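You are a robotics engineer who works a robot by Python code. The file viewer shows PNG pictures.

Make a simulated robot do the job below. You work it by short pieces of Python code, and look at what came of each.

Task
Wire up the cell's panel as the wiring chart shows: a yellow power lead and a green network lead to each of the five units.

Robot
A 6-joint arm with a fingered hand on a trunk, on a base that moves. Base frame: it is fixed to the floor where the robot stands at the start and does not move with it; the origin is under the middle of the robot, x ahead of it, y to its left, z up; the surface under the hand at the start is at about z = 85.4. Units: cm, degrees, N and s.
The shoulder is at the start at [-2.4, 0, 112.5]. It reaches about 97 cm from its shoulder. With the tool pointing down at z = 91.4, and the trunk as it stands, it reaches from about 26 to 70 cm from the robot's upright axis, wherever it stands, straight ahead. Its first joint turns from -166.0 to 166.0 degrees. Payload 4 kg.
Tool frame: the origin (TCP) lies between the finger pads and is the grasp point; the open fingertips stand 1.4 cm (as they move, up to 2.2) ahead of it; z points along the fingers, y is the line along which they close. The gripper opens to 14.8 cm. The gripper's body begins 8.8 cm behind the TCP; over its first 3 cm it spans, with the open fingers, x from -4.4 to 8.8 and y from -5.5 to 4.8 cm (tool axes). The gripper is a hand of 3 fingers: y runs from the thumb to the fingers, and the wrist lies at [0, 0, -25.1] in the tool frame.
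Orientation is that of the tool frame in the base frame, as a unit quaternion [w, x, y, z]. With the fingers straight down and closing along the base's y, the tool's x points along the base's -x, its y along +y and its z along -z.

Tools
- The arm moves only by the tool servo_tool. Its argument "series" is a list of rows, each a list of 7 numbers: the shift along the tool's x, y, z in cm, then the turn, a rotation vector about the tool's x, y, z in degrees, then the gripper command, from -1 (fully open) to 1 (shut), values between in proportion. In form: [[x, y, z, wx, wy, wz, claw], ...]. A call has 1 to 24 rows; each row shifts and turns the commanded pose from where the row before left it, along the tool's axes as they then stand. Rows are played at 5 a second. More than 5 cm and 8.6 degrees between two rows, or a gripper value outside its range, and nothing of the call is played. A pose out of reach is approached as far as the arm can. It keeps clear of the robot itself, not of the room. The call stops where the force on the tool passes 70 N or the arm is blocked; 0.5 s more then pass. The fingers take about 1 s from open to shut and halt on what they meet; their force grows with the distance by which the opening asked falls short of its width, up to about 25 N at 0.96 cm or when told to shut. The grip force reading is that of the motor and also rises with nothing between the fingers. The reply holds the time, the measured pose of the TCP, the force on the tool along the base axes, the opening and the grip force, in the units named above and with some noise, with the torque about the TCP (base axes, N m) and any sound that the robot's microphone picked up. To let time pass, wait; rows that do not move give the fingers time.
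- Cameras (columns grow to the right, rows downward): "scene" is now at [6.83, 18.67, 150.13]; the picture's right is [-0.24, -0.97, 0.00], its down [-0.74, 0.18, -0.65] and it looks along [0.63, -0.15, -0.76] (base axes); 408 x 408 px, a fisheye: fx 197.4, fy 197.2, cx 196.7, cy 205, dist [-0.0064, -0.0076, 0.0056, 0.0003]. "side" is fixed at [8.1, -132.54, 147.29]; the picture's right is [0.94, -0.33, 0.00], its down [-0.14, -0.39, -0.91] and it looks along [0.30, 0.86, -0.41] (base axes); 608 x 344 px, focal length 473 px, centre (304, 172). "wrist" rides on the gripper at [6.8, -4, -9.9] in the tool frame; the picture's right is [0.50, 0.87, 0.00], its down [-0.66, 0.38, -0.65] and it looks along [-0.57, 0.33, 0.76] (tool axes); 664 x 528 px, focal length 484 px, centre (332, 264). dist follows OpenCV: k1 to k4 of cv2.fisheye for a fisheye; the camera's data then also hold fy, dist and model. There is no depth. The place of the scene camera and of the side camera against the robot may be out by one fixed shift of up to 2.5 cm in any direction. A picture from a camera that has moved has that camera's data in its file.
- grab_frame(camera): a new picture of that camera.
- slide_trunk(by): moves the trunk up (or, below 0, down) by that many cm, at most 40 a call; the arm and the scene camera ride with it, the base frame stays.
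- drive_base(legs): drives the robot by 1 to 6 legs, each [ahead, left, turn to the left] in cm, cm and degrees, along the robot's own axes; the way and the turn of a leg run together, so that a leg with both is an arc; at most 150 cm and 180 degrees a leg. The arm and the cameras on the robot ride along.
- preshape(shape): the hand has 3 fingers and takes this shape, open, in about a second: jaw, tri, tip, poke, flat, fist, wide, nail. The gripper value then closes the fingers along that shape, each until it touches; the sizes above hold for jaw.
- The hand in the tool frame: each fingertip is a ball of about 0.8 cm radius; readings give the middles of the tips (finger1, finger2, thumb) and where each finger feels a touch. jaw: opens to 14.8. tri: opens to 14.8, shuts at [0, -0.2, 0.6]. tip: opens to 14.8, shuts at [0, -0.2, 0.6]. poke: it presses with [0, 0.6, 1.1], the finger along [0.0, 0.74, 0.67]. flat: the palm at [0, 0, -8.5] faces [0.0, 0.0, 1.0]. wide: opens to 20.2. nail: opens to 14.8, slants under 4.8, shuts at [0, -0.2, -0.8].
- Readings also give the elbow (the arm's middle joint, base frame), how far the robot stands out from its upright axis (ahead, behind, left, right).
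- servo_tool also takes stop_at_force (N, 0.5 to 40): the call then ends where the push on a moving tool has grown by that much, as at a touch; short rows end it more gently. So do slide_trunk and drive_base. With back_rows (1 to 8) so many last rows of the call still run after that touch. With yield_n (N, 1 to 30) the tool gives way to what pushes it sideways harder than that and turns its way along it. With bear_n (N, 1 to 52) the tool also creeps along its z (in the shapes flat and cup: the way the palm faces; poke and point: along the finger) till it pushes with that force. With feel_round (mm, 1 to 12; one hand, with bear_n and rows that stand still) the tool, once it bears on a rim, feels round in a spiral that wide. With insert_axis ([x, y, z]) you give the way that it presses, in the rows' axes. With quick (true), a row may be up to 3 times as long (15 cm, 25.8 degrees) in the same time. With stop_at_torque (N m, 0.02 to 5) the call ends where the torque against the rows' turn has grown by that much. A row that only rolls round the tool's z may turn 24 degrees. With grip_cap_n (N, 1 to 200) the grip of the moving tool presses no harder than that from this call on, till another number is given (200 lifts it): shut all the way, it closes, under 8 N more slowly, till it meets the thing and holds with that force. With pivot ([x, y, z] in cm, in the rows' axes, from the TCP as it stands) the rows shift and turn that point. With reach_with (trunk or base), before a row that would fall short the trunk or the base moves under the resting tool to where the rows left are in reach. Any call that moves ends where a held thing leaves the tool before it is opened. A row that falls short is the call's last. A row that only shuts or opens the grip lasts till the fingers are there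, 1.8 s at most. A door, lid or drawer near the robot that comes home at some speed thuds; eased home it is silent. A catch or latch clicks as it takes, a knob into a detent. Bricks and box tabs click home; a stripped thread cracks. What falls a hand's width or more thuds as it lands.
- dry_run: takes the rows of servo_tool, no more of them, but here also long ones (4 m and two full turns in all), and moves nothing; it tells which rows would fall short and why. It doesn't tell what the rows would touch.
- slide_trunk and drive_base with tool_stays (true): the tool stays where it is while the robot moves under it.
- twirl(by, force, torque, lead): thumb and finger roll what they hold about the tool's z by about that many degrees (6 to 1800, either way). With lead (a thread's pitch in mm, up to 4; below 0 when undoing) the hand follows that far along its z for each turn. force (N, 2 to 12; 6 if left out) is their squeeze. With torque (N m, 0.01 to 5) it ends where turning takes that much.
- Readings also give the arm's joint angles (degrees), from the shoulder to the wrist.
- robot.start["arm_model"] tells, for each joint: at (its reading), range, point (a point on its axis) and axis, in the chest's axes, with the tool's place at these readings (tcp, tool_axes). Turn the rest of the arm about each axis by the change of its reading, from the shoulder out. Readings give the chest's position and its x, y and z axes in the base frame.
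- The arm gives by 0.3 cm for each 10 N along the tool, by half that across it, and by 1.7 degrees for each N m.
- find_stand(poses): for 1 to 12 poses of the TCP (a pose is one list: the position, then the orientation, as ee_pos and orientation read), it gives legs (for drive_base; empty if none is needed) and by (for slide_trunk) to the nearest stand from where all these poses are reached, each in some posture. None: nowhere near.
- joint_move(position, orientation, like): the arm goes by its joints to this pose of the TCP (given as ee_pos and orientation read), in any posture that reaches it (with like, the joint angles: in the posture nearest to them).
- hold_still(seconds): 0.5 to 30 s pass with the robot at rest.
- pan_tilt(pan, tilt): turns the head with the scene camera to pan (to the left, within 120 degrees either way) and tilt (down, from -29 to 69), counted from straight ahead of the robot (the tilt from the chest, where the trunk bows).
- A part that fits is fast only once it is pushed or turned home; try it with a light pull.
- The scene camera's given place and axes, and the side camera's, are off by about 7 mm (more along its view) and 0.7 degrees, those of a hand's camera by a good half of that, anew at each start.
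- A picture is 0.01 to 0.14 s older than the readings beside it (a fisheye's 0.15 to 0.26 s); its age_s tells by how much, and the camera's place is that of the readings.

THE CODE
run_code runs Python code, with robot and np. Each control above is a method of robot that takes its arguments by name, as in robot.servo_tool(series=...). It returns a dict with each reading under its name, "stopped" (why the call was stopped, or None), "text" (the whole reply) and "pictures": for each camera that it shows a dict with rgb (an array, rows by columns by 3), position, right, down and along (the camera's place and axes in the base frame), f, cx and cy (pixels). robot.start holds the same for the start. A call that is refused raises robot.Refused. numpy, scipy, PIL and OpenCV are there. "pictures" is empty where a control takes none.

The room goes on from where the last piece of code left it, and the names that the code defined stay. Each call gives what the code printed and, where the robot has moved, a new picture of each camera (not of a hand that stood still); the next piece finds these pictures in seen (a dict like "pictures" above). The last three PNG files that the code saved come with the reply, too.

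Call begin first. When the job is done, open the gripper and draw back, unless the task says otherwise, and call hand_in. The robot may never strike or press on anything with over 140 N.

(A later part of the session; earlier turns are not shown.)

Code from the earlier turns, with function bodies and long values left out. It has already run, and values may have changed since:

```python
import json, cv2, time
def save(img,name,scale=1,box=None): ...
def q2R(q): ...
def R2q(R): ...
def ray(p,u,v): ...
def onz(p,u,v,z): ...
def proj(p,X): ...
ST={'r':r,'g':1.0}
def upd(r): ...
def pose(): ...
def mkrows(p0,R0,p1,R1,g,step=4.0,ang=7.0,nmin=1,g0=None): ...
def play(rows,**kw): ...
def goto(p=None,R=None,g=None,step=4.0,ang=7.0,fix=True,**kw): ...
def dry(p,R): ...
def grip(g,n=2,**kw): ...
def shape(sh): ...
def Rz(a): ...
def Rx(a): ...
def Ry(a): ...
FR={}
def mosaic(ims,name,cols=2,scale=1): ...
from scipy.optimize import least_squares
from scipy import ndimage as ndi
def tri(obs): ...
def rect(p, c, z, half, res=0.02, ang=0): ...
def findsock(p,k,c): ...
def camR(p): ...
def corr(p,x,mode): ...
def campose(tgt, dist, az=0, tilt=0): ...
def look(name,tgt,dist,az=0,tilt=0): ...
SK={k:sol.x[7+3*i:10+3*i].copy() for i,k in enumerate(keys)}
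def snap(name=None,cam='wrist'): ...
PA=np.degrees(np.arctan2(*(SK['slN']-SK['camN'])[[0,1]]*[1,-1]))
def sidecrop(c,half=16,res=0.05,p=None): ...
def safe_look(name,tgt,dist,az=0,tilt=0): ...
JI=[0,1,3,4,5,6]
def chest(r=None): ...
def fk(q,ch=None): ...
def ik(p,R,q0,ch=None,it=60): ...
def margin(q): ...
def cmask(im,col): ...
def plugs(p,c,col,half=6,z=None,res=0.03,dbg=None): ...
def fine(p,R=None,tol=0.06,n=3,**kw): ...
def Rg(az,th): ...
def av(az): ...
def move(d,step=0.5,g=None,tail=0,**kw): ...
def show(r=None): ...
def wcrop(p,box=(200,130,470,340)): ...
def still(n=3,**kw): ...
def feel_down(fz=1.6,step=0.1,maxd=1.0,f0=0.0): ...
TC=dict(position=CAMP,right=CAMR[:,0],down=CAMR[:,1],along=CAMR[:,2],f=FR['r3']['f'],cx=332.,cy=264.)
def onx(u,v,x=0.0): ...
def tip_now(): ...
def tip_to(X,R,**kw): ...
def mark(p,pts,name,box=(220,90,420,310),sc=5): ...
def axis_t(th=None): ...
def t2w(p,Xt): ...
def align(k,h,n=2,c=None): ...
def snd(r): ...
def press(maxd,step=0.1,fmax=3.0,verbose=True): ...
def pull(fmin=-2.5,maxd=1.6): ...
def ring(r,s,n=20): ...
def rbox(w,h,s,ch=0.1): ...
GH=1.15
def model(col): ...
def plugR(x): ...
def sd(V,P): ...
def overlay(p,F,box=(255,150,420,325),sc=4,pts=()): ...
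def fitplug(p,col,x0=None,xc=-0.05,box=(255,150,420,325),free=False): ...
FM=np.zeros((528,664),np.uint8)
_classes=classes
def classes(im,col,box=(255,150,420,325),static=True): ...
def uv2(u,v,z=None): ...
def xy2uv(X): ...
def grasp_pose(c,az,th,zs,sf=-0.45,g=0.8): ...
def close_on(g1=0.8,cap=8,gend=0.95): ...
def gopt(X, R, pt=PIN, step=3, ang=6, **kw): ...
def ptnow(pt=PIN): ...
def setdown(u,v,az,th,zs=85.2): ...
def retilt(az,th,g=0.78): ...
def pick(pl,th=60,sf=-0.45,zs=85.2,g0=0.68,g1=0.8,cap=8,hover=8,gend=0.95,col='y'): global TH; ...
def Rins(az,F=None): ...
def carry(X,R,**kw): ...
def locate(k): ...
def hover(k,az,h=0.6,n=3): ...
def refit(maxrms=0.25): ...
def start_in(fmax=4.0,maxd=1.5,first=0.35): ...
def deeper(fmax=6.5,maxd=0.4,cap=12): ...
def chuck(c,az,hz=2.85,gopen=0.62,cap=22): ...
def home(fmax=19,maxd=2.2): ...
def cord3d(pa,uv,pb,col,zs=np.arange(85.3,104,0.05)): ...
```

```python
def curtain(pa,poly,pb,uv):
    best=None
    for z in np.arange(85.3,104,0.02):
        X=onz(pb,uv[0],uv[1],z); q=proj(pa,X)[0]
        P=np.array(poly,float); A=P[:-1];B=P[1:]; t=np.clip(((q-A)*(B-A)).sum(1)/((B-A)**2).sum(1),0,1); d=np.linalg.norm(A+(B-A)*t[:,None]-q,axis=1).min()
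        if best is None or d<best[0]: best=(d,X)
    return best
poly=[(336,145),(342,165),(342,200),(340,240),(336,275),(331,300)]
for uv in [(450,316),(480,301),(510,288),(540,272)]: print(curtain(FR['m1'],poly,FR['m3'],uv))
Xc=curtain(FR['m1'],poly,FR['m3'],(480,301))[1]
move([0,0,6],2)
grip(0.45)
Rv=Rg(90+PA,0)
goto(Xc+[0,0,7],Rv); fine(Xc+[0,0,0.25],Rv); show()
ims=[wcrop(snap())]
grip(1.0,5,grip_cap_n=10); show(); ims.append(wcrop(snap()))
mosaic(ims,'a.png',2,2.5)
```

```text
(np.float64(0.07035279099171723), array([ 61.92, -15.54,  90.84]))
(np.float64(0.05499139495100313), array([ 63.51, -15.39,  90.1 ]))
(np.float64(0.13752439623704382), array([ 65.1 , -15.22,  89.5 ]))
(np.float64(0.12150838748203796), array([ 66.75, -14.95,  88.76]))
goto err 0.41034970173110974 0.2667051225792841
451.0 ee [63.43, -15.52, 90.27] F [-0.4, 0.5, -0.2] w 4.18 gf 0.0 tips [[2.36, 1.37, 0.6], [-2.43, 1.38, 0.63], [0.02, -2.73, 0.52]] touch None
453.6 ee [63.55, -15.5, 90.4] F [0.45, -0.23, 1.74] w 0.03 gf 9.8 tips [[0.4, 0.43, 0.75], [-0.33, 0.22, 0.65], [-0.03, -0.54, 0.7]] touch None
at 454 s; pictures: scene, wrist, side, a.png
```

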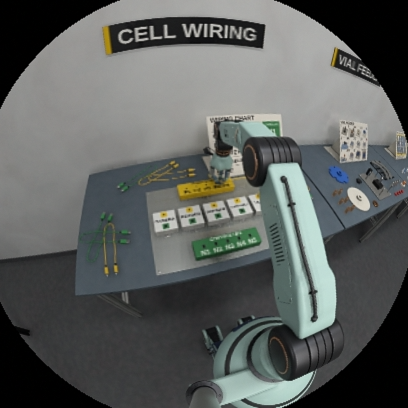

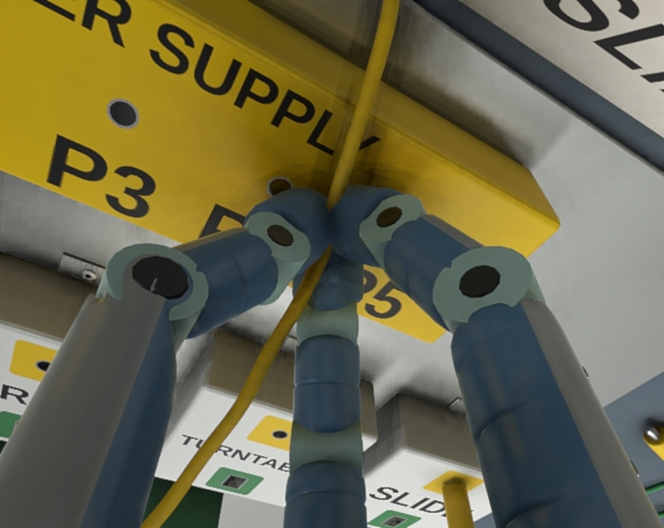

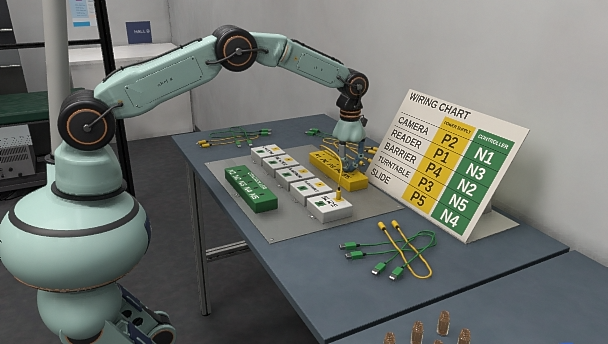

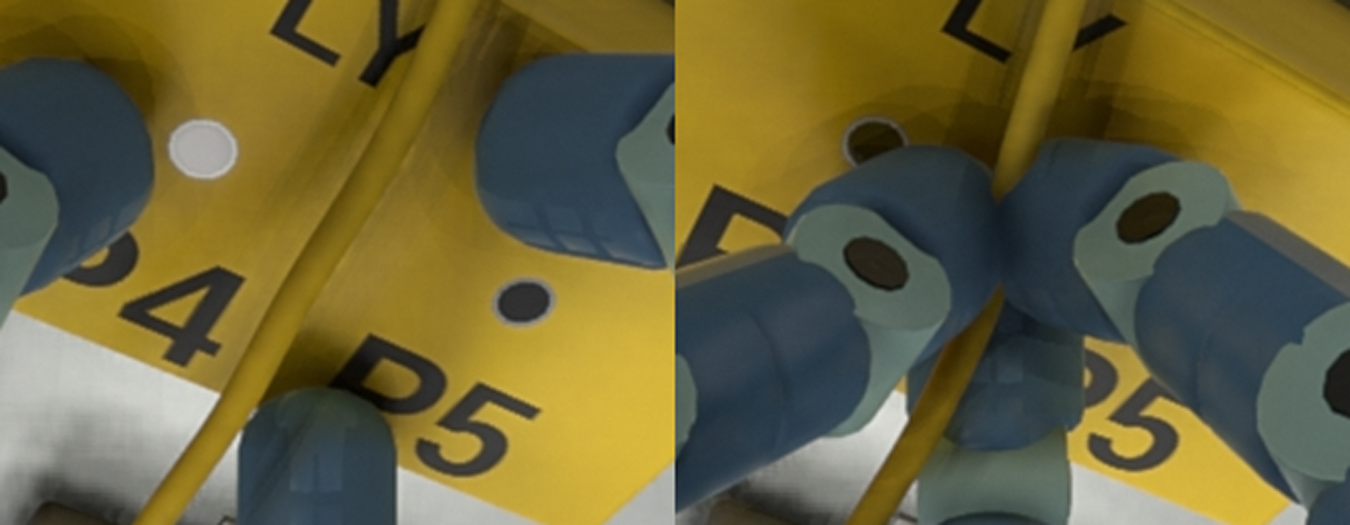

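```python
ims=[]
move([-0.5,0,2],0.7,tail=2); show(); ims.append(snap()['rgb'])
move([-0.5,0,2],0.7,tail=2); show()
save(sidecrop([62,-18,91],12,0.04),'a.png')
```

```text
457.2 ee [62.98, -15.4, 92.38] F [0.26, -0.34, 0.17] w 0.03 gf 9.8 tips [[0.4, 0.43, 0.75], [-0.33, 0.22, 0.65], [-0.03, -0.54, 0.7]] touch None
458.3 ee [62.53, -15.49, 94.41] F [-0.31, 0.17, 0.38] w 0.03 gf 9.4 tips [[0.4, 0.43, 0.75], [-0.33, 0.22, 0.65], [-0.03, -0.54, 0.7]] touch None
at 458 s; pictures: scene, wrist, side, a.png
```

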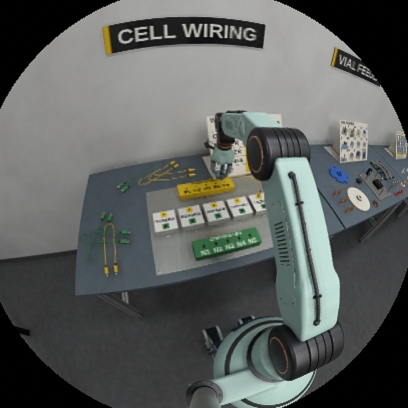

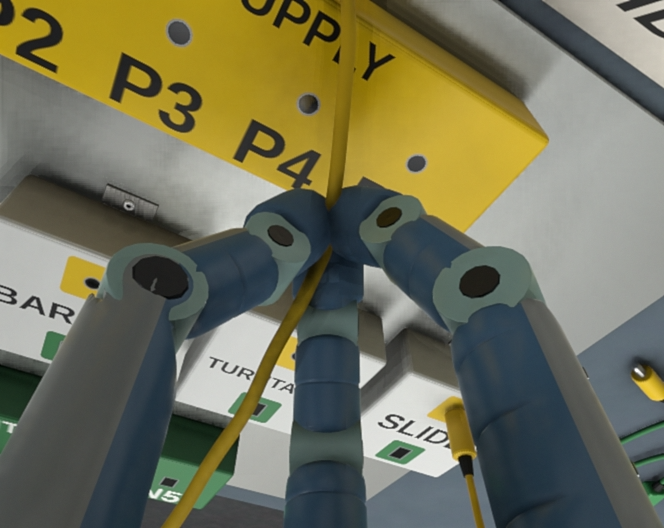

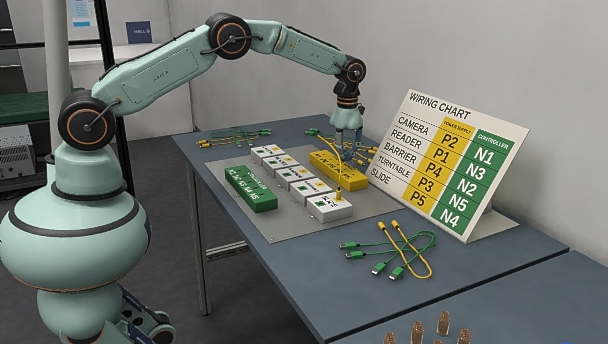

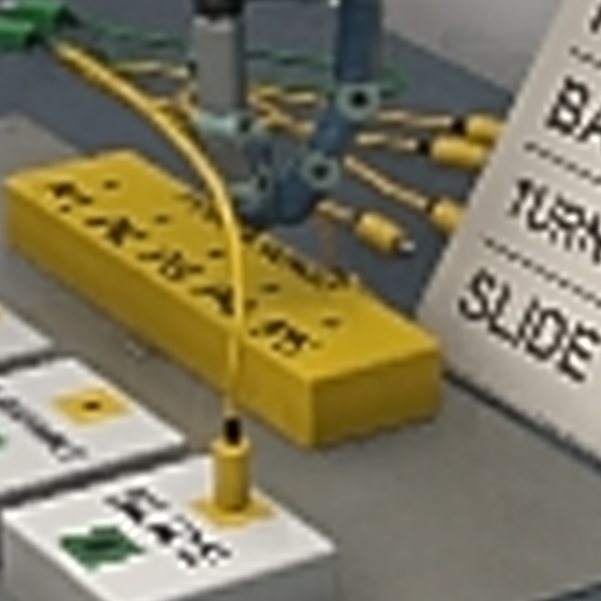

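```python
move([-2,0,8],1.5,tail=1); show()
goto(uv2(52,-30,105),Rg(140+PA,0),step=2,ang=5)
print(dry(uv2(44,-44,104),Rg(200+PA,0)))
goto(uv2(44,-44,104),Rg(200+PA,0),step=2,ang=5)
print(dry(uv2(39,-51,102),Rg(270+PA,0)))
goto(uv2(39,-51,102),Rg(270+PA,0),step=2,ang=5); still(5); show(); print(ST['r']['joint angles'])
save(sidecrop(uv2(39,-51,93),16,0.04),'a.png')
```

```text
460.0 ee [60.52, -15.38, 102.32] F [0.3, 0.0, -0.1] w 0.03 gf 9.6 tips [[0.4, 0.43, 0.75], [-0.33, 0.22, 0.65], [-0.03, -0.54, 0.7]] touch None
every row is in reach
fingertips at the last pose, as now bent (base frame): [[49.5, -37.0, 103.3], [49.7, -37.8, 103.3], [48.9, -37.9, 103.3]]
every row is in reach
fingertips at the last pose, as now bent (base frame): [[45.0, -45.0, 101.2], [45.9, -45.1, 101.2], [45.7, -45.9, 101.2]]
470.3 ee [45.75, -45.32, 102.1] F [-0.15, -0.17, -0.2] w 0.03 gf 10.3 tips [[0.42, 0.39, 0.68], [-0.44, 0.24, 0.8], [-0.03, -0.54, 0.7]] touch None
[37.7, 28.9, 0.0, 85.1, 5.6, 60.1, -130.0]
at 470 s; pictures: scene, wrist, side, a.png
```

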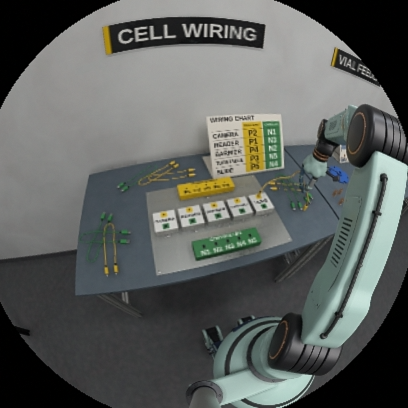

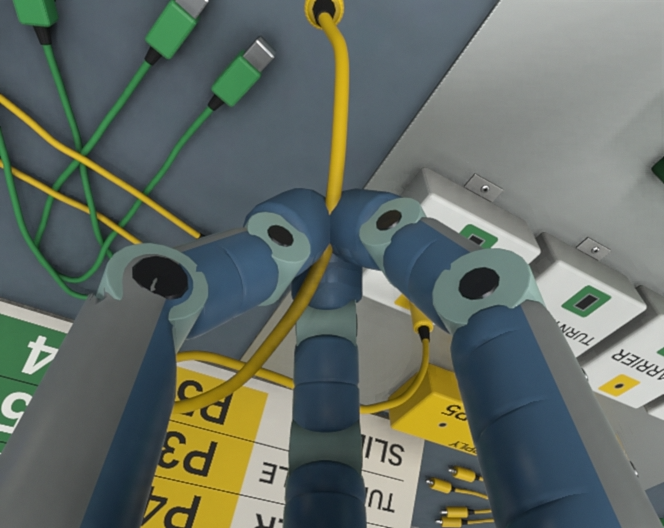

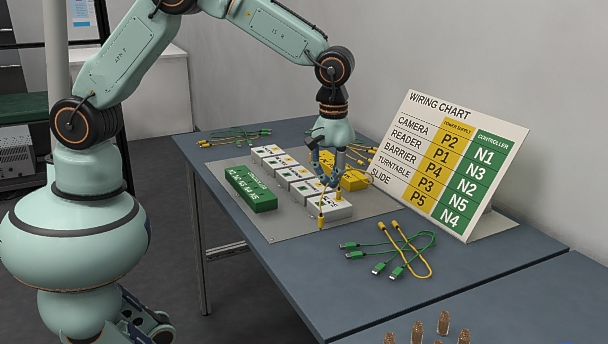

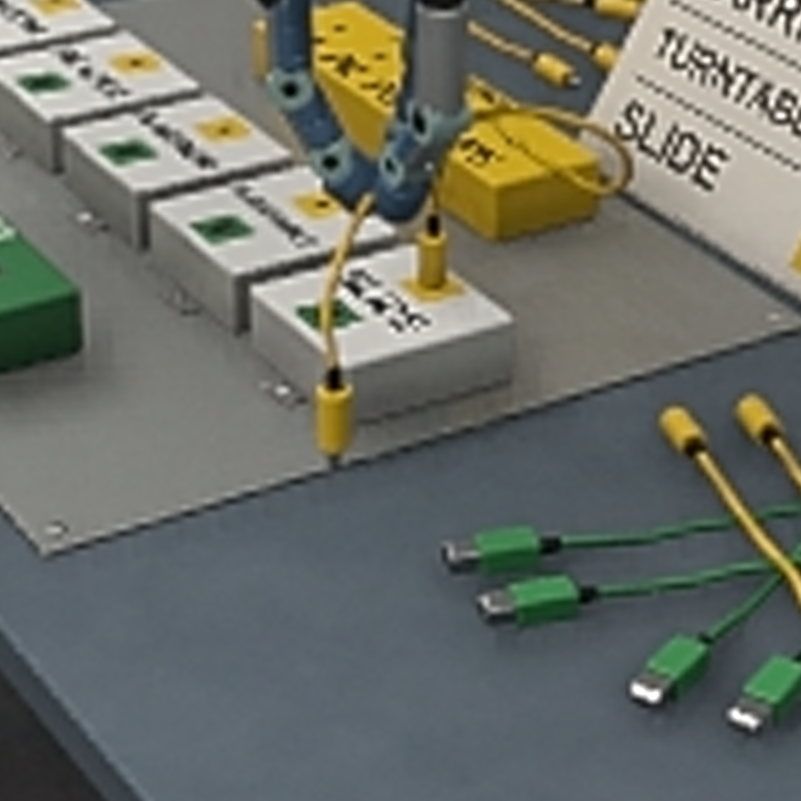

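```python
goto(uv2(33.5,-51,101),step=1.5); goto(uv2(33.5,-51,96.2),step=1.0)
goto(uv2(37,-51,93),step=0.8); goto(uv2(40.5,-51,88.3),step=0.8)
grip(0.5,4); move([0,0,7],1.5)
goto(uv2(40,-48,104),Rg(180+PA,0)); goto(uv2(42,-30,108),Rg(120+PA,0))
r=upd(robot.drive_base(legs=[[0,-24,0]])); print(r['stopped'],r['robot x, y, heading'],r['ee_pos'])
grip(-0.8)
safe_look('r4',uv2(38,-44,86),32,20,-10)
pls=plugs(FR['r4'],uv2(33,-50),'y',half=12,dbg='b.png',z=85.9); print(pls)
```

```text
None [1.79, -42.13, 8.1] [49.02, -47.72, 108.02]
r4 [47.27, -37.36, 105.08] [7.6, 1.0, 0.0, 127.7, 37.2, 18.0, 67.6]
[{'c': array([ 38.5 , -48.84,  85.9 ]), 'az': 162.37077119059353, 'L': 2.67, 'W': 1.43}]
at 492 s; pictures: scene, wrist, side, b.png
```

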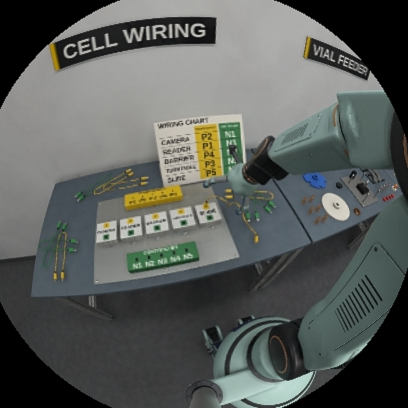

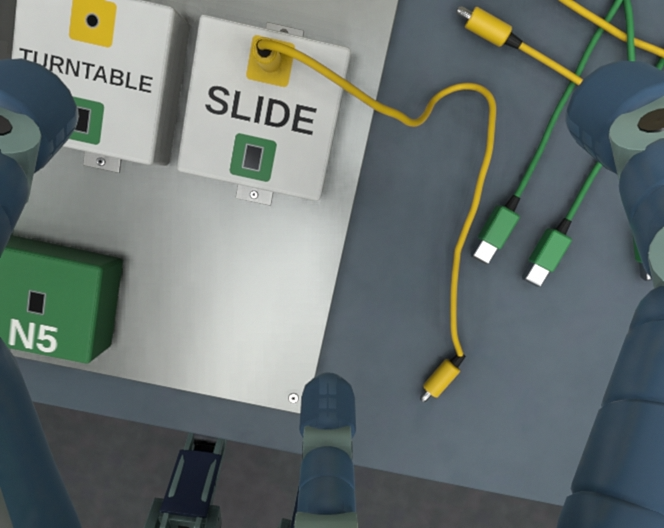

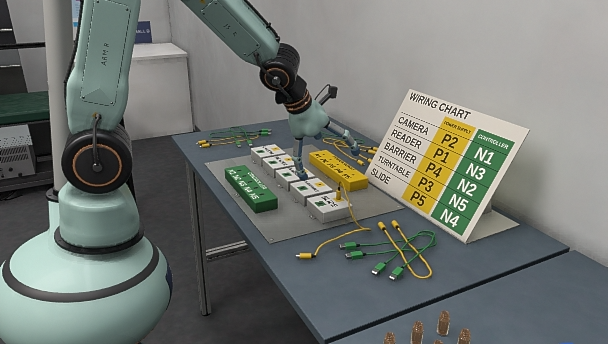

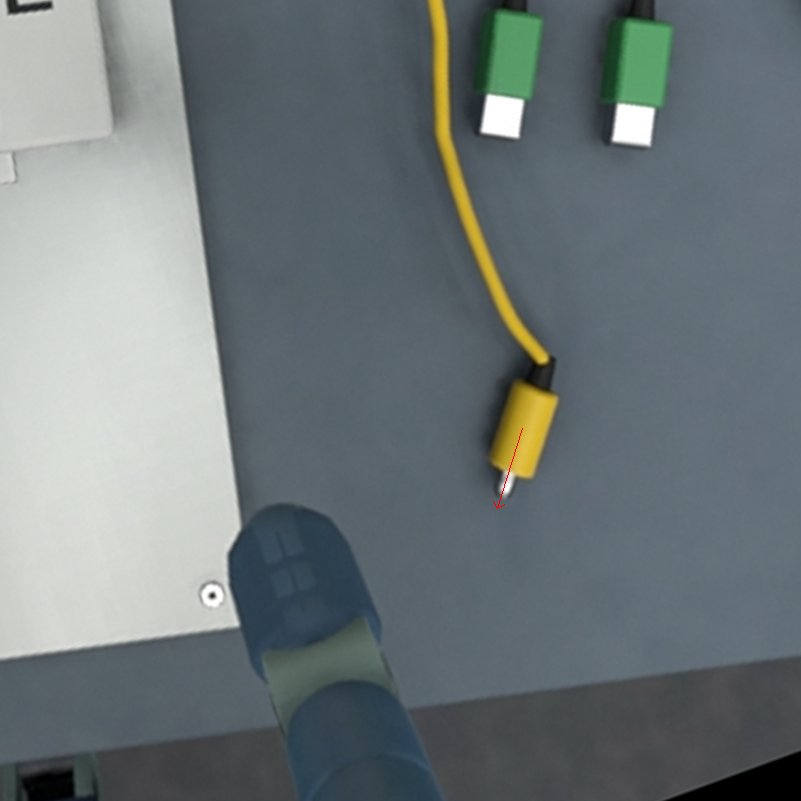

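```python
ims=[]
for n,c in [('t3',uv2(29,-30)),('r4',uv2(29,-30)),('t6',uv2(29,-5.5)),('t5',uv2(29,-5.5))]:
    im,X=rect(FR[n],c,88.76,3,0.015,ang=PA)
    for k in range(0,401,67): 
        cv2.line(im,(k,0),(k,6),(255,0,0),1); cv2.line(im,(0,k),(6,k),(255,0,0),1)
    cv2.drawMarker(im,(200,200),(255,0,0),cv2.MARKER_CROSS,16,1); ims.append(im)
mosaic(ims,'a.png',4)
print({k:xy2uv(SK[k]) for k in ['N1','N5','P1','P5','camN','slN','camP','slP']})
```

```text
{'N1': array([32.07, -9.08]), 'N5': array([ 32.07, -26.67]), 'P1': array([61.13, -9.11]), 'P5': array([ 61.09, -26.75]), 'camN': array([43.64,  2.55]), 'slN': array([ 43.64, -38.31]), 'camP': array([49.16,  2.55]), 'slP': array([ 49.14, -38.3 ])}
at 492 s; pictures: a.png
```

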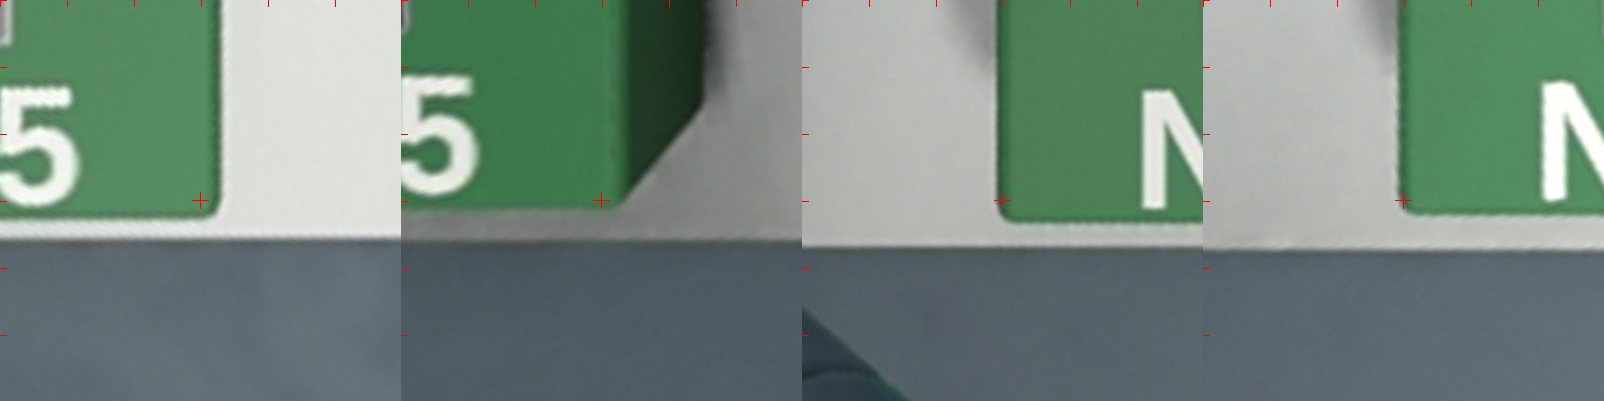

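```python
ims=[]
for n,c in [('t3',uv2(42,-42.8)),('r4',uv2(42,-42.8)),('t4',uv2(42,7)),('t5',uv2(42,7))]:
    im,X=rect(FR[n],c,88.76,3,0.015,ang=PA)
    cv2.drawMarker(im,(200,200),(255,0,0),cv2.MARKER_CROSS,16,1); ims.append(im)
mosaic(ims,'a.png',4)
def chest_at(u,v,hd=None,dz=0):
    cp,cR=chest(); b=ST['r']['robot x, y, heading']; hd=b[2] if hd is None else hd
    Rr=Rz(hd-b[2]); return uv2(u,v)+Rr@(cp-[b[0],b[1],0])+[0,0,dz],Rr@cR
def iks(p,R,ch=None,q0=None):
    q,e=ik(np.array(p,float),R,q0 if q0 is not None else ST['r']['joint angles'],ch,it=120); return np.round(q[JI]),round(e,2),round(margin(q))
print(xy2uv(np.array(ST['r']['robot x, y, heading'])))
for v in (-42,-30,-20):
    for th in (60,80): print(v,th,iks(uv2(41.9,-42.8,89.8),Rg(45+PA,th),chest_at(-4,v),[30,40,0,100,50,70,0]))
pg,R=grasp_pose(pls[0]['c'],pls[0]['az'],58,85.2); print(iks(pg,R),iks(pg+[0,0,8],R))
```

```text
[ -3.83 -42.  ]
-42 60 (array([ 26.,  38., 128., 106.,  61.,   8.]), np.float64(0.0), 19)
-42 80 (array([ 29.,  52., 124., 106.,  84.,  -2.]), np.float64(0.01), 23)
-30 60 (array([ 40.,  43., 116.,  88.,  64.,  18.]), np.float64(0.0), 31)
-30 80 (array([ 43.,  55., 111.,  92.,  85.,   9.]), np.float64(0.0), 30)
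-20 60 (array([ 49.,  48., 101.,  76.,  69.,  27.]), np.float64(0.02), 46)
-20 80 (array([51., 60., 95., 84., 88., 20.]), np.float64(0.0), 27)
(array([20., 60., 72.,  6., 99.,  2.]), np.float64(0.0), 16) (array([ 20.,  51.,  75.,   6., 105.,   2.]), np.float64(0.0), 10)
at 492 s; pictures: a.png
```

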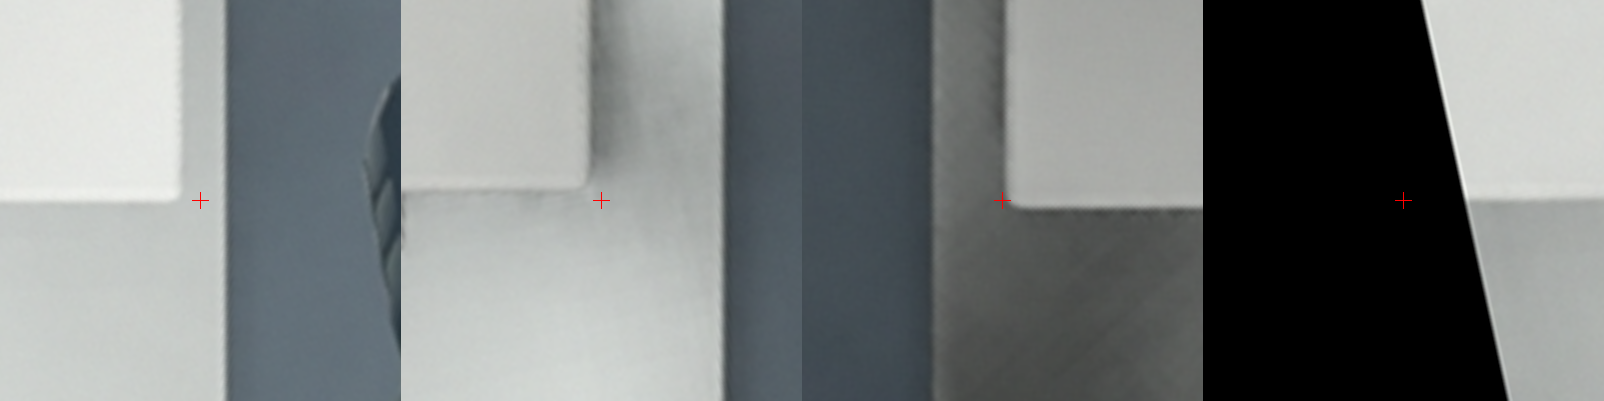

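```python
F=pick(pls[0],58,sf=-0.55)
CORN={'R':(uv2(42.05,-42.6,88.76),45+PA),'L':(uv2(41.96,6.88,88.76),-45+PA),'CR':(uv2(28.75,-30.35,88.76),45+PA),'CL':(uv2(28.72,-5.42,88.76),-45+PA)}
def Rflat(az,F=None):
    F=F or ST['F']; return Rg(az,90)@F['R'].T
def over_corner(key,h=0.5,sa=-0.65):
    C,az=CORN[key]; F=ST['F']; rad=0.69 if F['col']=='y' else GH/2
    X=C-sa*av(az)+[0,0,rad]; R=Rflat(az); pt=F['x'][:3]
    gopt(X+[0,0,2.5],R,pt); fine(X+[0,0,h]-R@pt,R)
    p=snap(); ST['pc']=p
    e1=av(az+45);e2=av(az-45)
    return overlay(p,F,(220,130,440,340),3,[(C,(255,0,0)),(C+2*e1,(255,0,0)),(C+2*e2,(255,0,0)),(C+4*e1,(255,0,0)),(C+4*e2,(255,0,0)),(C-[0,0,2],(255,0,0))])
if F:
    move([0,0,6],1.5)
    gopt(uv2(36,-51,94),Rflat(110),F['x'][:3])
    gopt(uv2(39,-46,93),Rflat(45+PA),F['x'][:3])
    ims=[refit(),over_corner('R')]; show(); mosaic(ims,'a.png')
```

```text
505.7 ee [39.24, -49.1, 87.27] F [0.0, -0.2, -1.6] w 2.38 gf 0.1 tips [[1.66, 1.03, 0.62], [-1.74, 0.98, 0.6], [0.02, -2.02, 0.61]] touch None
table True [0.16 0.34 2.02] [39.31, -49.07, 86.79] [[1.02, 1.01, 0.77], [-1.14, 1.15, 0.8], None]
515.8 ee [39.28, -49.1, 86.66] F [0.33, 0.04, 0.86] w 0.65 gf 2.7 tips [[1.18, 0.37, 0.6], [-1.22, 0.38, 0.71], [0.0, -0.79, 0.38]] touch [[0.64, 0.44, 0.69], [-0.68, 0.51, 0.74], None]
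517.8 ee [39.21, -49.16, 87.46] F [-0.09, 0.2, 0.12] w 0.67 gf 7.8 tips [[1.18, 0.37, 0.6], [-1.11, 0.3, 0.49], [0.03, -0.56, 0.33]] touch [[0.61, 0.35, 0.71], [-0.63, 0.42, 0.63], [0.06, -0.11, 0.61]]
[-0.04  0.22  1.59 54.96  2.01  0.  ] [ 0.04 -1.05  3.41] 0.2961482176937054
STOPPED: stopped in row 7: the held thing left the tool; the commanded pose is now the measured one
refit [-0.05  0.93  1.78 61.43  0.36 -0.  ] [-0.04 -0.14  3.73] 0.38 NOT used
527.3 ee [47.04, -37.27, 90.79] F [0.3, 0.2, -0.3] w 0.31 gf 0.0 tips [[0.88, 0.48, 0.61], [-0.94, 0.46, 0.6], [0.01, -0.94, 0.63]] touch None
at 527 s; pictures: scene, wrist, side, pick.png, a.png
```

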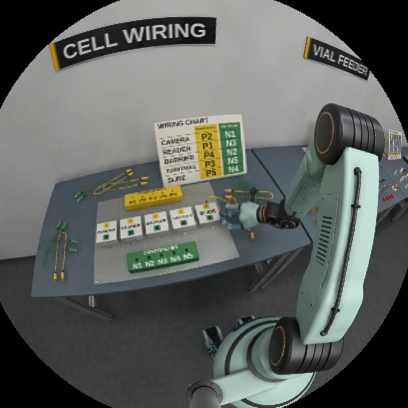

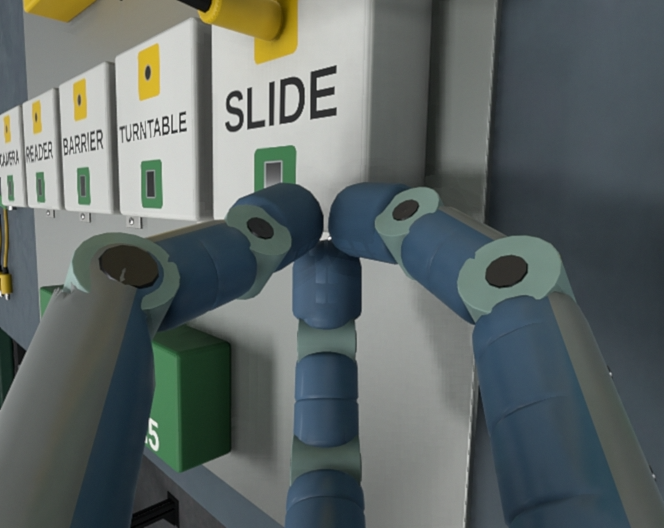

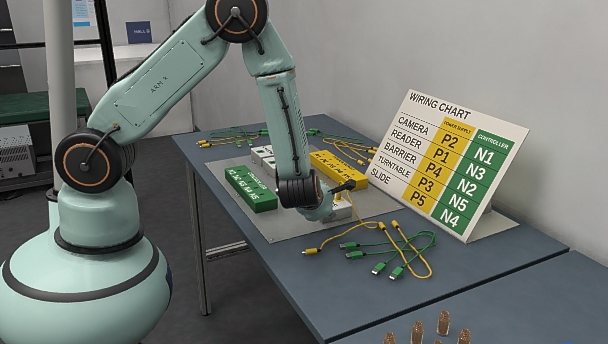

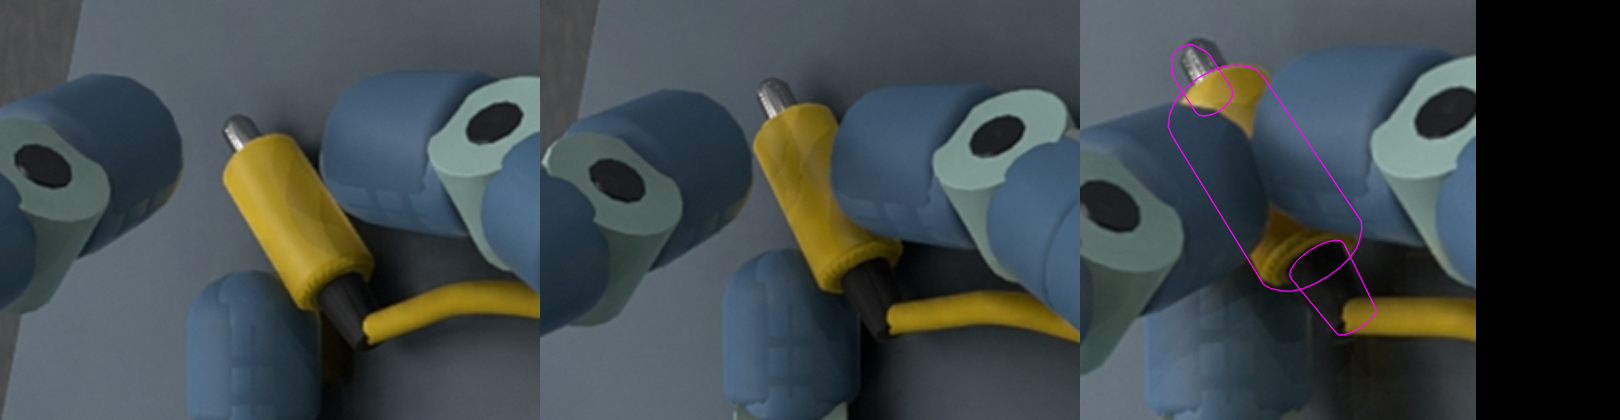

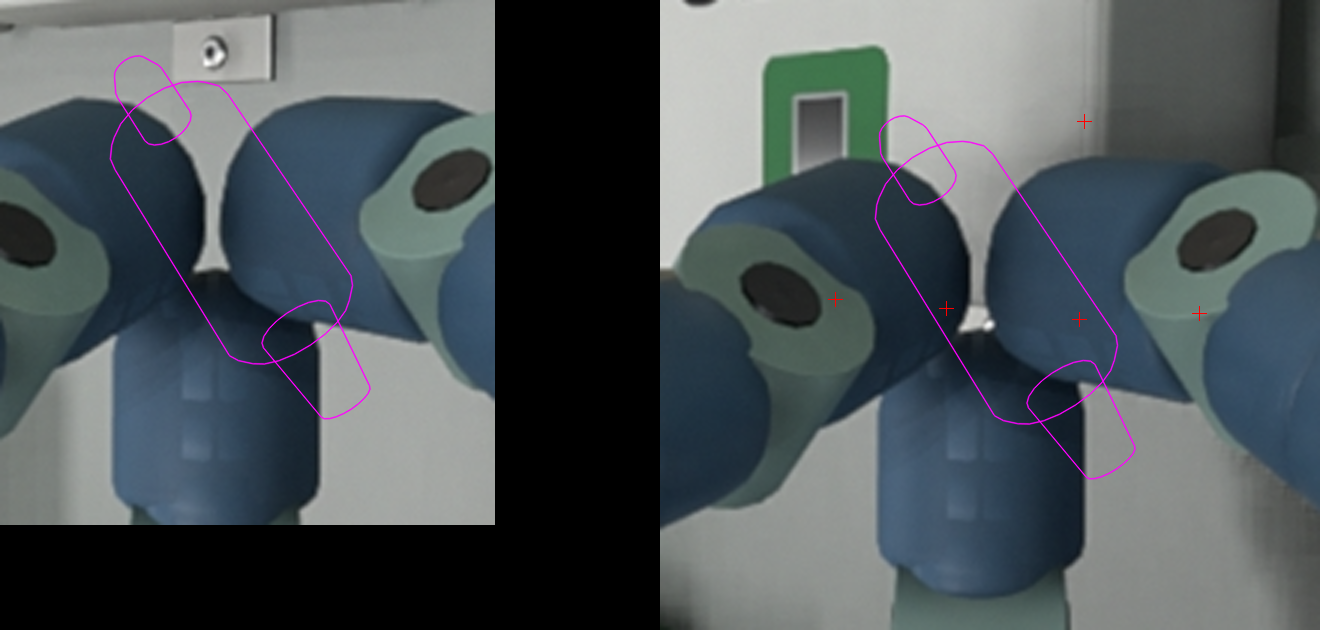

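```python
move([0,0,7],2); grip(-0.8)
safe_look('r4',uv2(38,-46,86),32,20,-10)
pls=plugs(FR['r4'],uv2(33,-50),'y',half=12,dbg='b.png',z=85.9); print(pls)
```

```text
r4 [47.5, -39.3, 105.03] [11.2, 1.5, 0.0, 127.7, 43.7, 19.3, 58.5]
[{'c': array([ 40.34, -47.51,  85.9 ]), 'az': 175.3235203588697, 'L': 2.67, 'W': 1.38}]
at 532 s; pictures: scene, wrist, side, b.png
```

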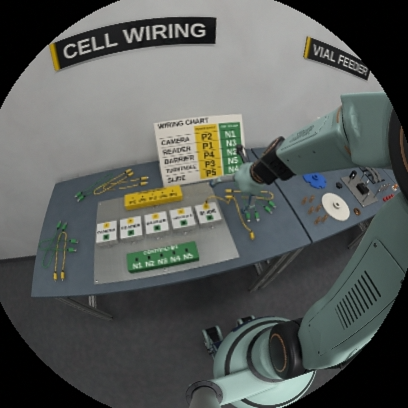

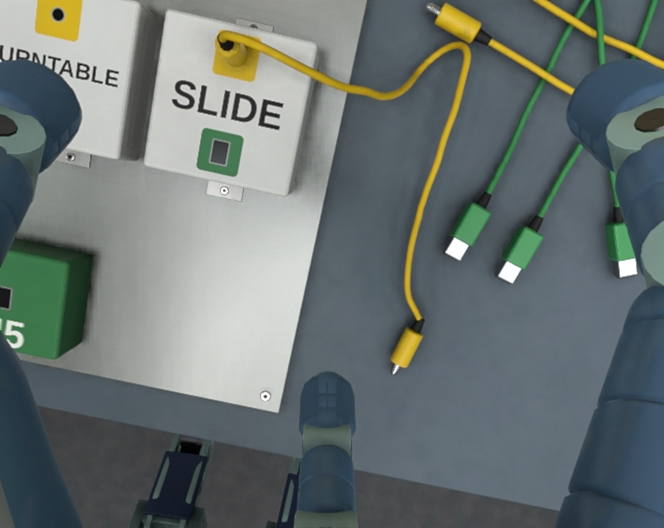

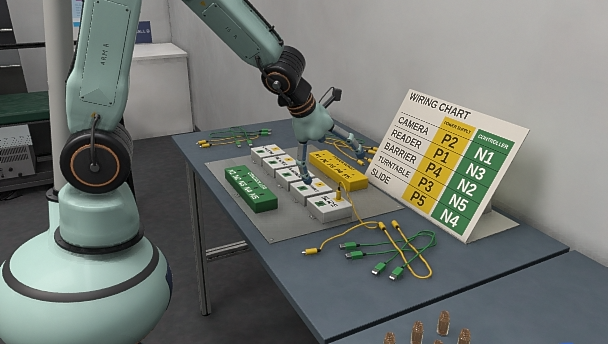

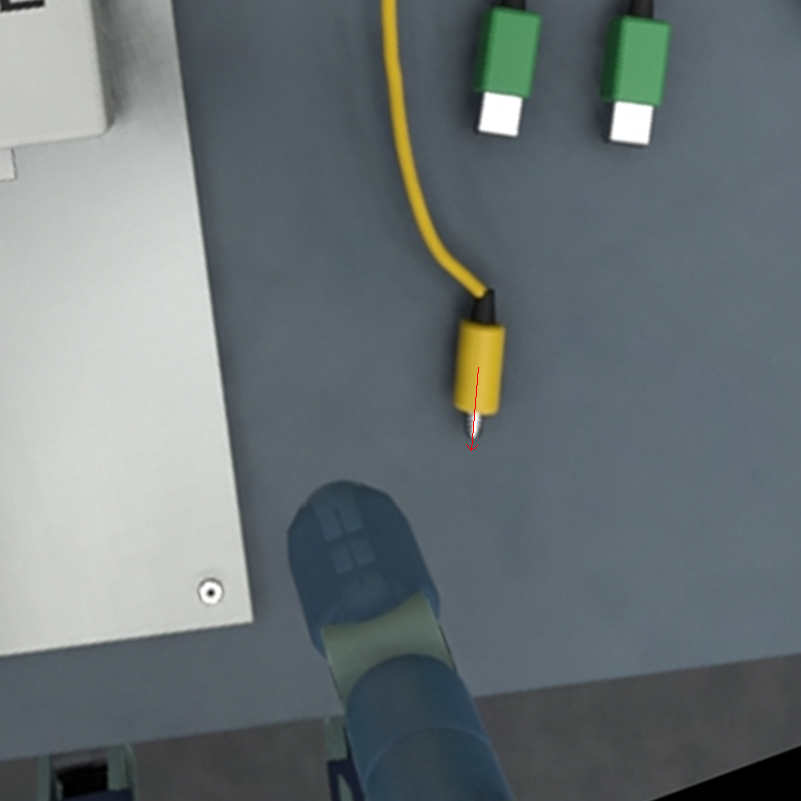

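```python
class Lost(Exception): pass
def held(r=None):
    r=r or ST['r']; t=r.get('touch'); return bool(t) and sum(x is not None for x in t)>=2 and r['gripper_force']>1.5
def chk():
    if not held(): show(); raise Lost('plug not held')
def fitplug(p,col,x0=None,xc=-0.05,box=(255,140,420,325),sx=0.02,sy=1.5,sth=8,static=True,multi=(0,)):
    im=p['rgb'][box[1]:box[3],box[0]:box[2]]
    c,blk,fing=_classes(im,col)
    if static: fing=fing|((FM[box[1]:box[3],box[0]:box[2]]>0)&(c<0.5))
    c=np.clip((c-0.25)/0.6,0,1)
    fing=ndi.binary_dilation(ndi.binary_opening(fing,iterations=1),iterations=2)
    M=dict(model(col)); e=M['rel'][:,2].min()
    x0=np.array(x0 if x0 is not None else [xc,0.23,1.25,58,0,0],float)
    ys,xs=np.mgrid[box[1]:box[3],box[0]:box[2]]; P=np.stack([xs.ravel(),ys.ravel()],1).astype(float); cf=c.ravel()
    def parts(x): 
        R=plugR(x); return {k:proj(TC,M[k]@R.T+x[:3]) for k in('body','rel','tip')}
    best=None
    for ds in multi:
        x=x0.copy(); x[:3]+=ds*plugR(x0)[:,2]
        for band,soft in[(9,2.0),(6,1.0),(4,0.7),(4,0.7)]:
            pr=parts(x); db=sd(pr['body'],P); dr=sd(pr['rel'],P); dt=sd(pr['tip'],P)
            R=plugR(x); far=proj(TC,np.vstack([ring(0.36,e+0.1),ring(1.5,e-0.4),ring(1.5,e-1.6)])@R.T+x[:3])
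            s1=((np.abs(db)<band)|(np.abs(dr)<band))&~fing.ravel()&((dt>2)|(db<-1))&((sd(far,P)>0)|(db<2))
            Q=P[s1]
            def res(x):
                pr=parts(x); o={k:1/(1+np.exp(np.clip(sd(pr[k],Q)/soft,-30,30))) for k in('body','rel')}
                R=plugR(x); pinch=x[:3]-0.45*R[:,2]
                return np.r_[o['body']*(1-o['rel'])-cf[s1],(pinch[0]-xc)/sx,x[4]/sy,x[5]/(2.5 if col=='g' else 0.01),(x[3]-x0[3])/sth]
            so=least_squares(res,x,x_scale=[.1,.1,.1,3,3,3],max_nfev=15); x=so.x
        rms=float(np.sqrt(np.mean(so.fun**2)))
        if best is None or rms<best[0]: best=(rms,x)
    rms,x=best; R=plugR(x)
    return dict(x=x,R=R,tip=x[:3]+M['L']*R[:,2],rms=rms,col=col)
def fmid():
    t=np.array(ST['r']['fingertips']); return (t[0]+t[1])/2
def close_on(g1=0.8,cap=8,gend=0.95,col='y',th=58,sf=-0.45):
    grip(g1,2,grip_cap_n=5)
    ok,f=feel_down(1.5,0.1,1.0); print('table',ok,f,ST['r']['ee_pos'],ST['r'].get('touch'))
    for i in range(3):
        p=snap(); G=fitplug(p,col,[0,0.45,1.3,th,0,0],xc=0,sx=0.05,sy=4,sth=0.5,static=False,multi=(-0.5,0,0.5))
        s_=(np.array([0,0.55,0.58])-G['x'][:3])@G['R'][:,2]; print('between',G['x'],'s=%.2f'%s_,round(G['rms'],2))
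        if abs(s_-sf)<0.17 or G['rms']>0.33: break
        d=pose()[1]@axis_t(th)*(sf-s_); d[2]=0
        move([0,0,0.15],0.15); move(d,0.25); move([0,0,-0.15],0.15,tail=2)
    ims=[overlay(p,G,sc=2.4)]
    move([0,0,-0.1],0.1,g=g1+0.06,tail=2)
    move([0,0,-0.12],0.12,g=g1+0.12,tail=2)
    r=grip(gend,4,grip_cap_n=cap)
    r=move([0,0,0.8],0.3,tail=2); show(); ST['held']=snap()
    return ims
def pick(pl,th=58,sf=-0.45,zs=85.2,g0=0.68,g1=0.8,cap=8,hover=8,gend=0.95,col='y'):
    pg,R=grasp_pose(pl['c'],pl['az'],th,zs,sf,g0)
    t=dry(pg+[0,0,hover],R)
    if 'every row' not in t: print(t); raise Lost('reach')
    grip(g0,grip_cap_n=5)
    r=goto(pg+[0,0,hover],R)
    if r['stopped']: raise Lost('stopped')
    r=goto(pg+[0,0,1.8],R,step=1.5,stop_at_force=8)
    if r['stopped']: raise Lost('stopped')
    fine(pg+[0,0,1.8],R)
    r=move([0,0,-1.8],0.3,stop_at_force=4)
    ims=close_on(g1,cap,gend,col,th,sf)
    F=fitplug(ST['held'],col,[-0.05,0.25,1.2,th-1,0,0],multi=(-0.25,0.25)); ST['F']=F
    print('held',F['x'],F['tip'],round(F['rms'],2),'s=%.2f'%((fmid()-F['x'][:3])@F['R'][:,2]))
    mosaic(ims+[overlay(ST['held'],F,sc=2.4)],'pick.png',2); chk(); return F
F=pick(pls[0],58,sf=-0.4)
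```

```text
table True [ 0.42 -0.41  2.19] [40.74, -47.47, 86.74] [[1.31, 1.15, 0.94], [-1.22, 1.18, 0.83], None]
between [-0.07  0.8   1.2  58.31  0.86 -0.  ] s=-0.39 0.16
559.9 ee [40.73, -47.49, 87.11] F [-0.14, -0.29, 0.1] w 0.88 gf 8.2 tips [[1.08, 0.29, 0.47], [-1.2, 0.31, 0.57], [0.01, -0.71, 0.24]] touch [[0.64, 0.54, 0.64], [-0.65, 0.53, 0.54], [-0.04, -0.11, 0.73]]
held [-0.05  0.48  1.08 57.92  0.5   0.  ] [-0.03 -0.7   2.96] 0.15 s=-0.38
at 560 s; pictures: scene, wrist, side, pick.png
```

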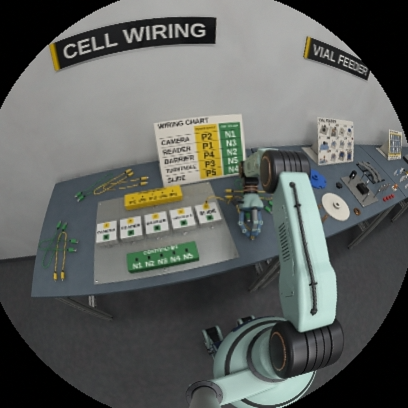

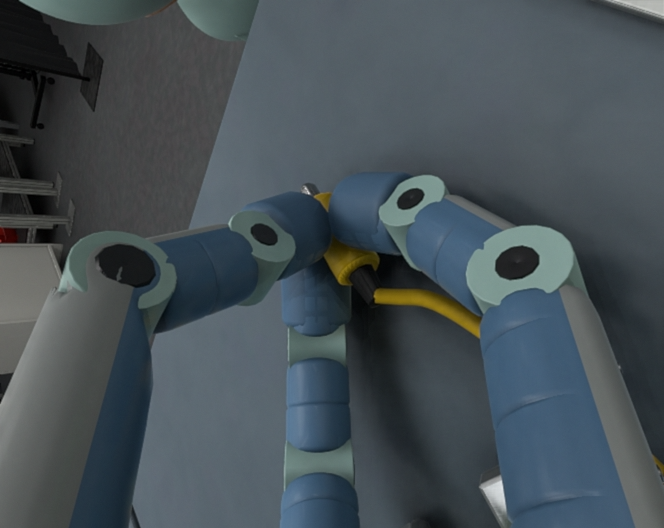

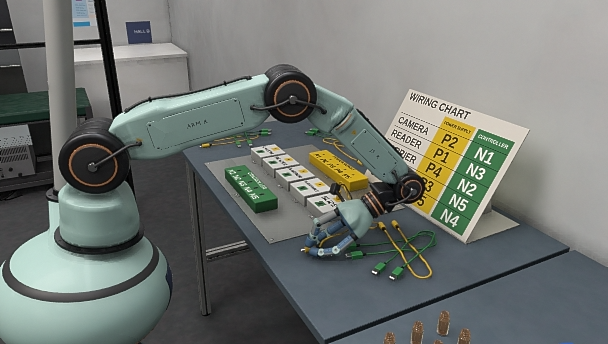

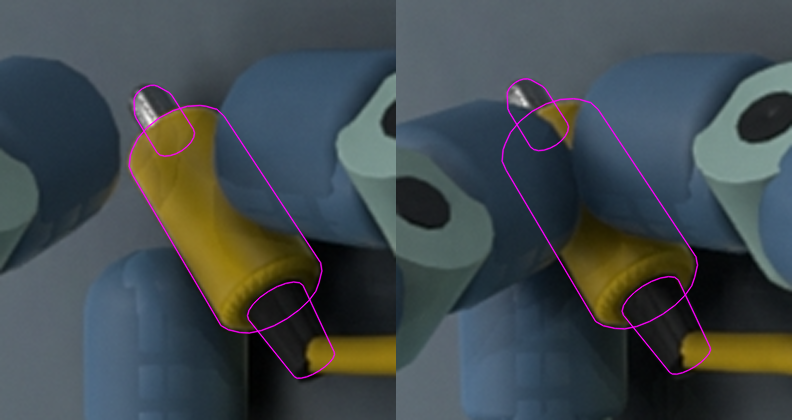

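```python
grip(0.93,2,grip_cap_n=6); chk()
move([0,0,2],1.0); chk()
gopt(uv2(35,-51,89.5),Rflat(110),F['x'][:3]); chk()
gopt(uv2(37,-48,91),Rflat(45+PA),F['x'][:3]); chk()
ims=[refit(),over_corner('R')]; show(); mosaic(ims,'a.png')
```

```text
STOPPED: stopped in row 12: the held thing left the tool; the commanded pose is now the measured one
564.5 ee [41.89, -46.62, 90.69] F [0.0, -0.7, 0.0] w 0.52 gf 0.0 tips [[1.21, 0.66, 0.68], [-1.15, 0.67, 0.73], [0.02, -1.18, 0.61]] touch [[0.58, 0.88, 0.81], [-0.64, 0.95, 0.8], None]
Traceback (most recent call last):
  File "code60", line 4, in <module>
    gopt(uv2(35,-51,89.5),Rflat(110),F['x'][:3]); chk()
                                                  ~~~^^
  File "code59", line 6, in chk
    if not held(): show(); raise Lost('plug not held')
                           ^^^^^^^^^^^^^^^^^^^^^^^^^^^
Lost: plug not held
at 565 s; pictures: scene, wrist, side
```

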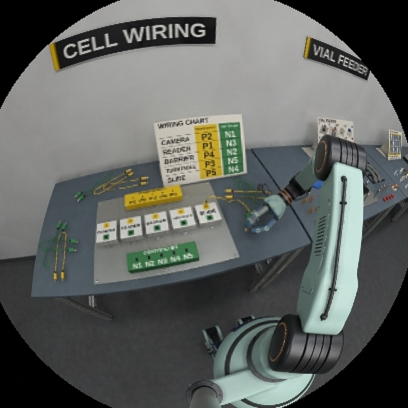

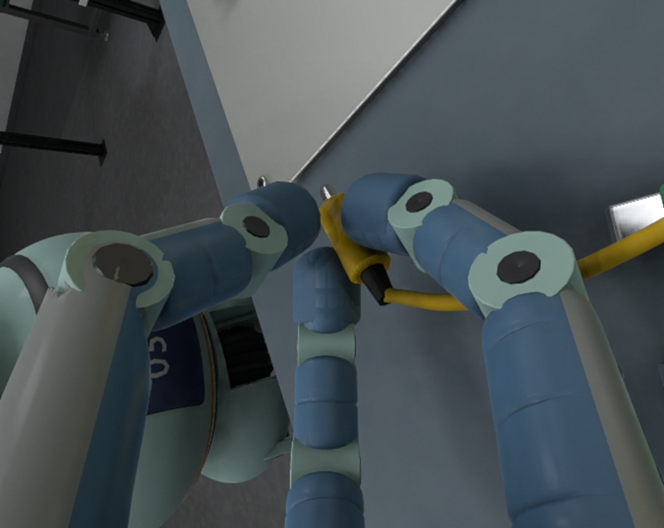

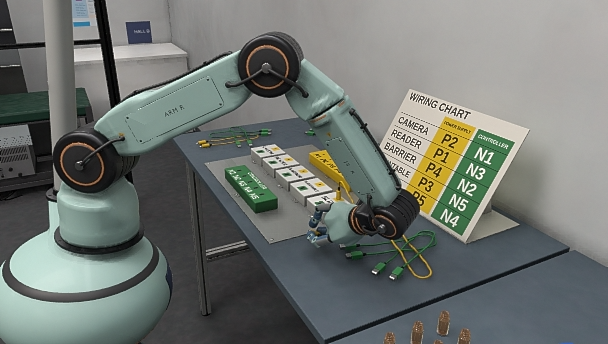

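```python
p0,R0=pose()
move([0,0,87.3-p0[2]],0.6); show()
ok,f=feel_down(1.5,0.1,1.2); print(ok,f); show()
ims=[wcrop(snap())]
move([0,0,-0.1],0.1,g=1.0,tail=4,grip_cap_n=6); show()
ok,f=feel_down(2.0,0.1,0.4); print(ok,f); show()
ims.append(wcrop(snap()))
move([0,0,0.8],0.3,tail=2); show()
F=fitplug(snap('tmp'),'y',F['x'],multi=(-0.25,0.25)); ST['F']=F; print(F['x'],F['rms']); ims.append(overlay(FR['tmp'],F,sc=1))
mosaic(ims,'a.png',3,2)
```

```text
566.3 ee [41.91, -46.63, 87.4] F [-0.2, -0.2, -0.6] w 0.53 gf 0.0 tips [[1.18, 0.57, 0.68], [-1.1, 0.54, 0.63], [0.02, -1.18, 0.61]] touch [[0.5, 0.77, 0.8], [-0.56, 0.75, 0.79], None]
True [-0.07  0.1   3.41]
571.8 ee [41.86, -46.59, 86.8] F [-0.07, 0.1, 3.41] w 0.56 gf 0.0 tips [[0.99, 0.57, 0.63], [-1.0, 0.52, 0.59], [0.02, -1.18, 0.61]] touch [[0.65, 0.57, 0.73], [-0.49, 0.77, 0.61], None]
573.2 ee [41.92, -46.6, 86.76] F [0.44, 0.04, 3.92] w 0.0 gf 6.0 tips [[1.08, 0.21, 0.6], [-0.95, 0.19, 0.59], [0.05, -0.42, 0.54]] touch [[0.51, 0.46, 0.82], [-0.52, 0.41, 0.59], [-0.15, -0.02, 0.86]]
True [0.35 0.51 6.56]
574.1 ee [41.93, -46.61, 86.76] F [0.35, 0.51, 6.56] w 0.0 gf 6.1 tips [[0.96, 0.14, 0.65], [-0.95, 0.19, 0.59], [0.05, -0.42, 0.54]] touch [[0.64, 0.43, 0.82], [-0.56, 0.4, 0.78], [-0.12, 0.01, 0.77]]
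575.2 ee [41.91, -46.63, 87.44] F [0.39, -0.06, 0.46] w 0.0 gf 6.0 tips [[0.7, 0.21, 0.48], [-0.8, 0.43, 0.52], [0.04, -0.13, 0.42]] touch None
[-0.04  1.09  0.66 49.28  4.48  0.  ] 0.41754594221532665
at 575 s; pictures: scene, wrist, side, a.png
```

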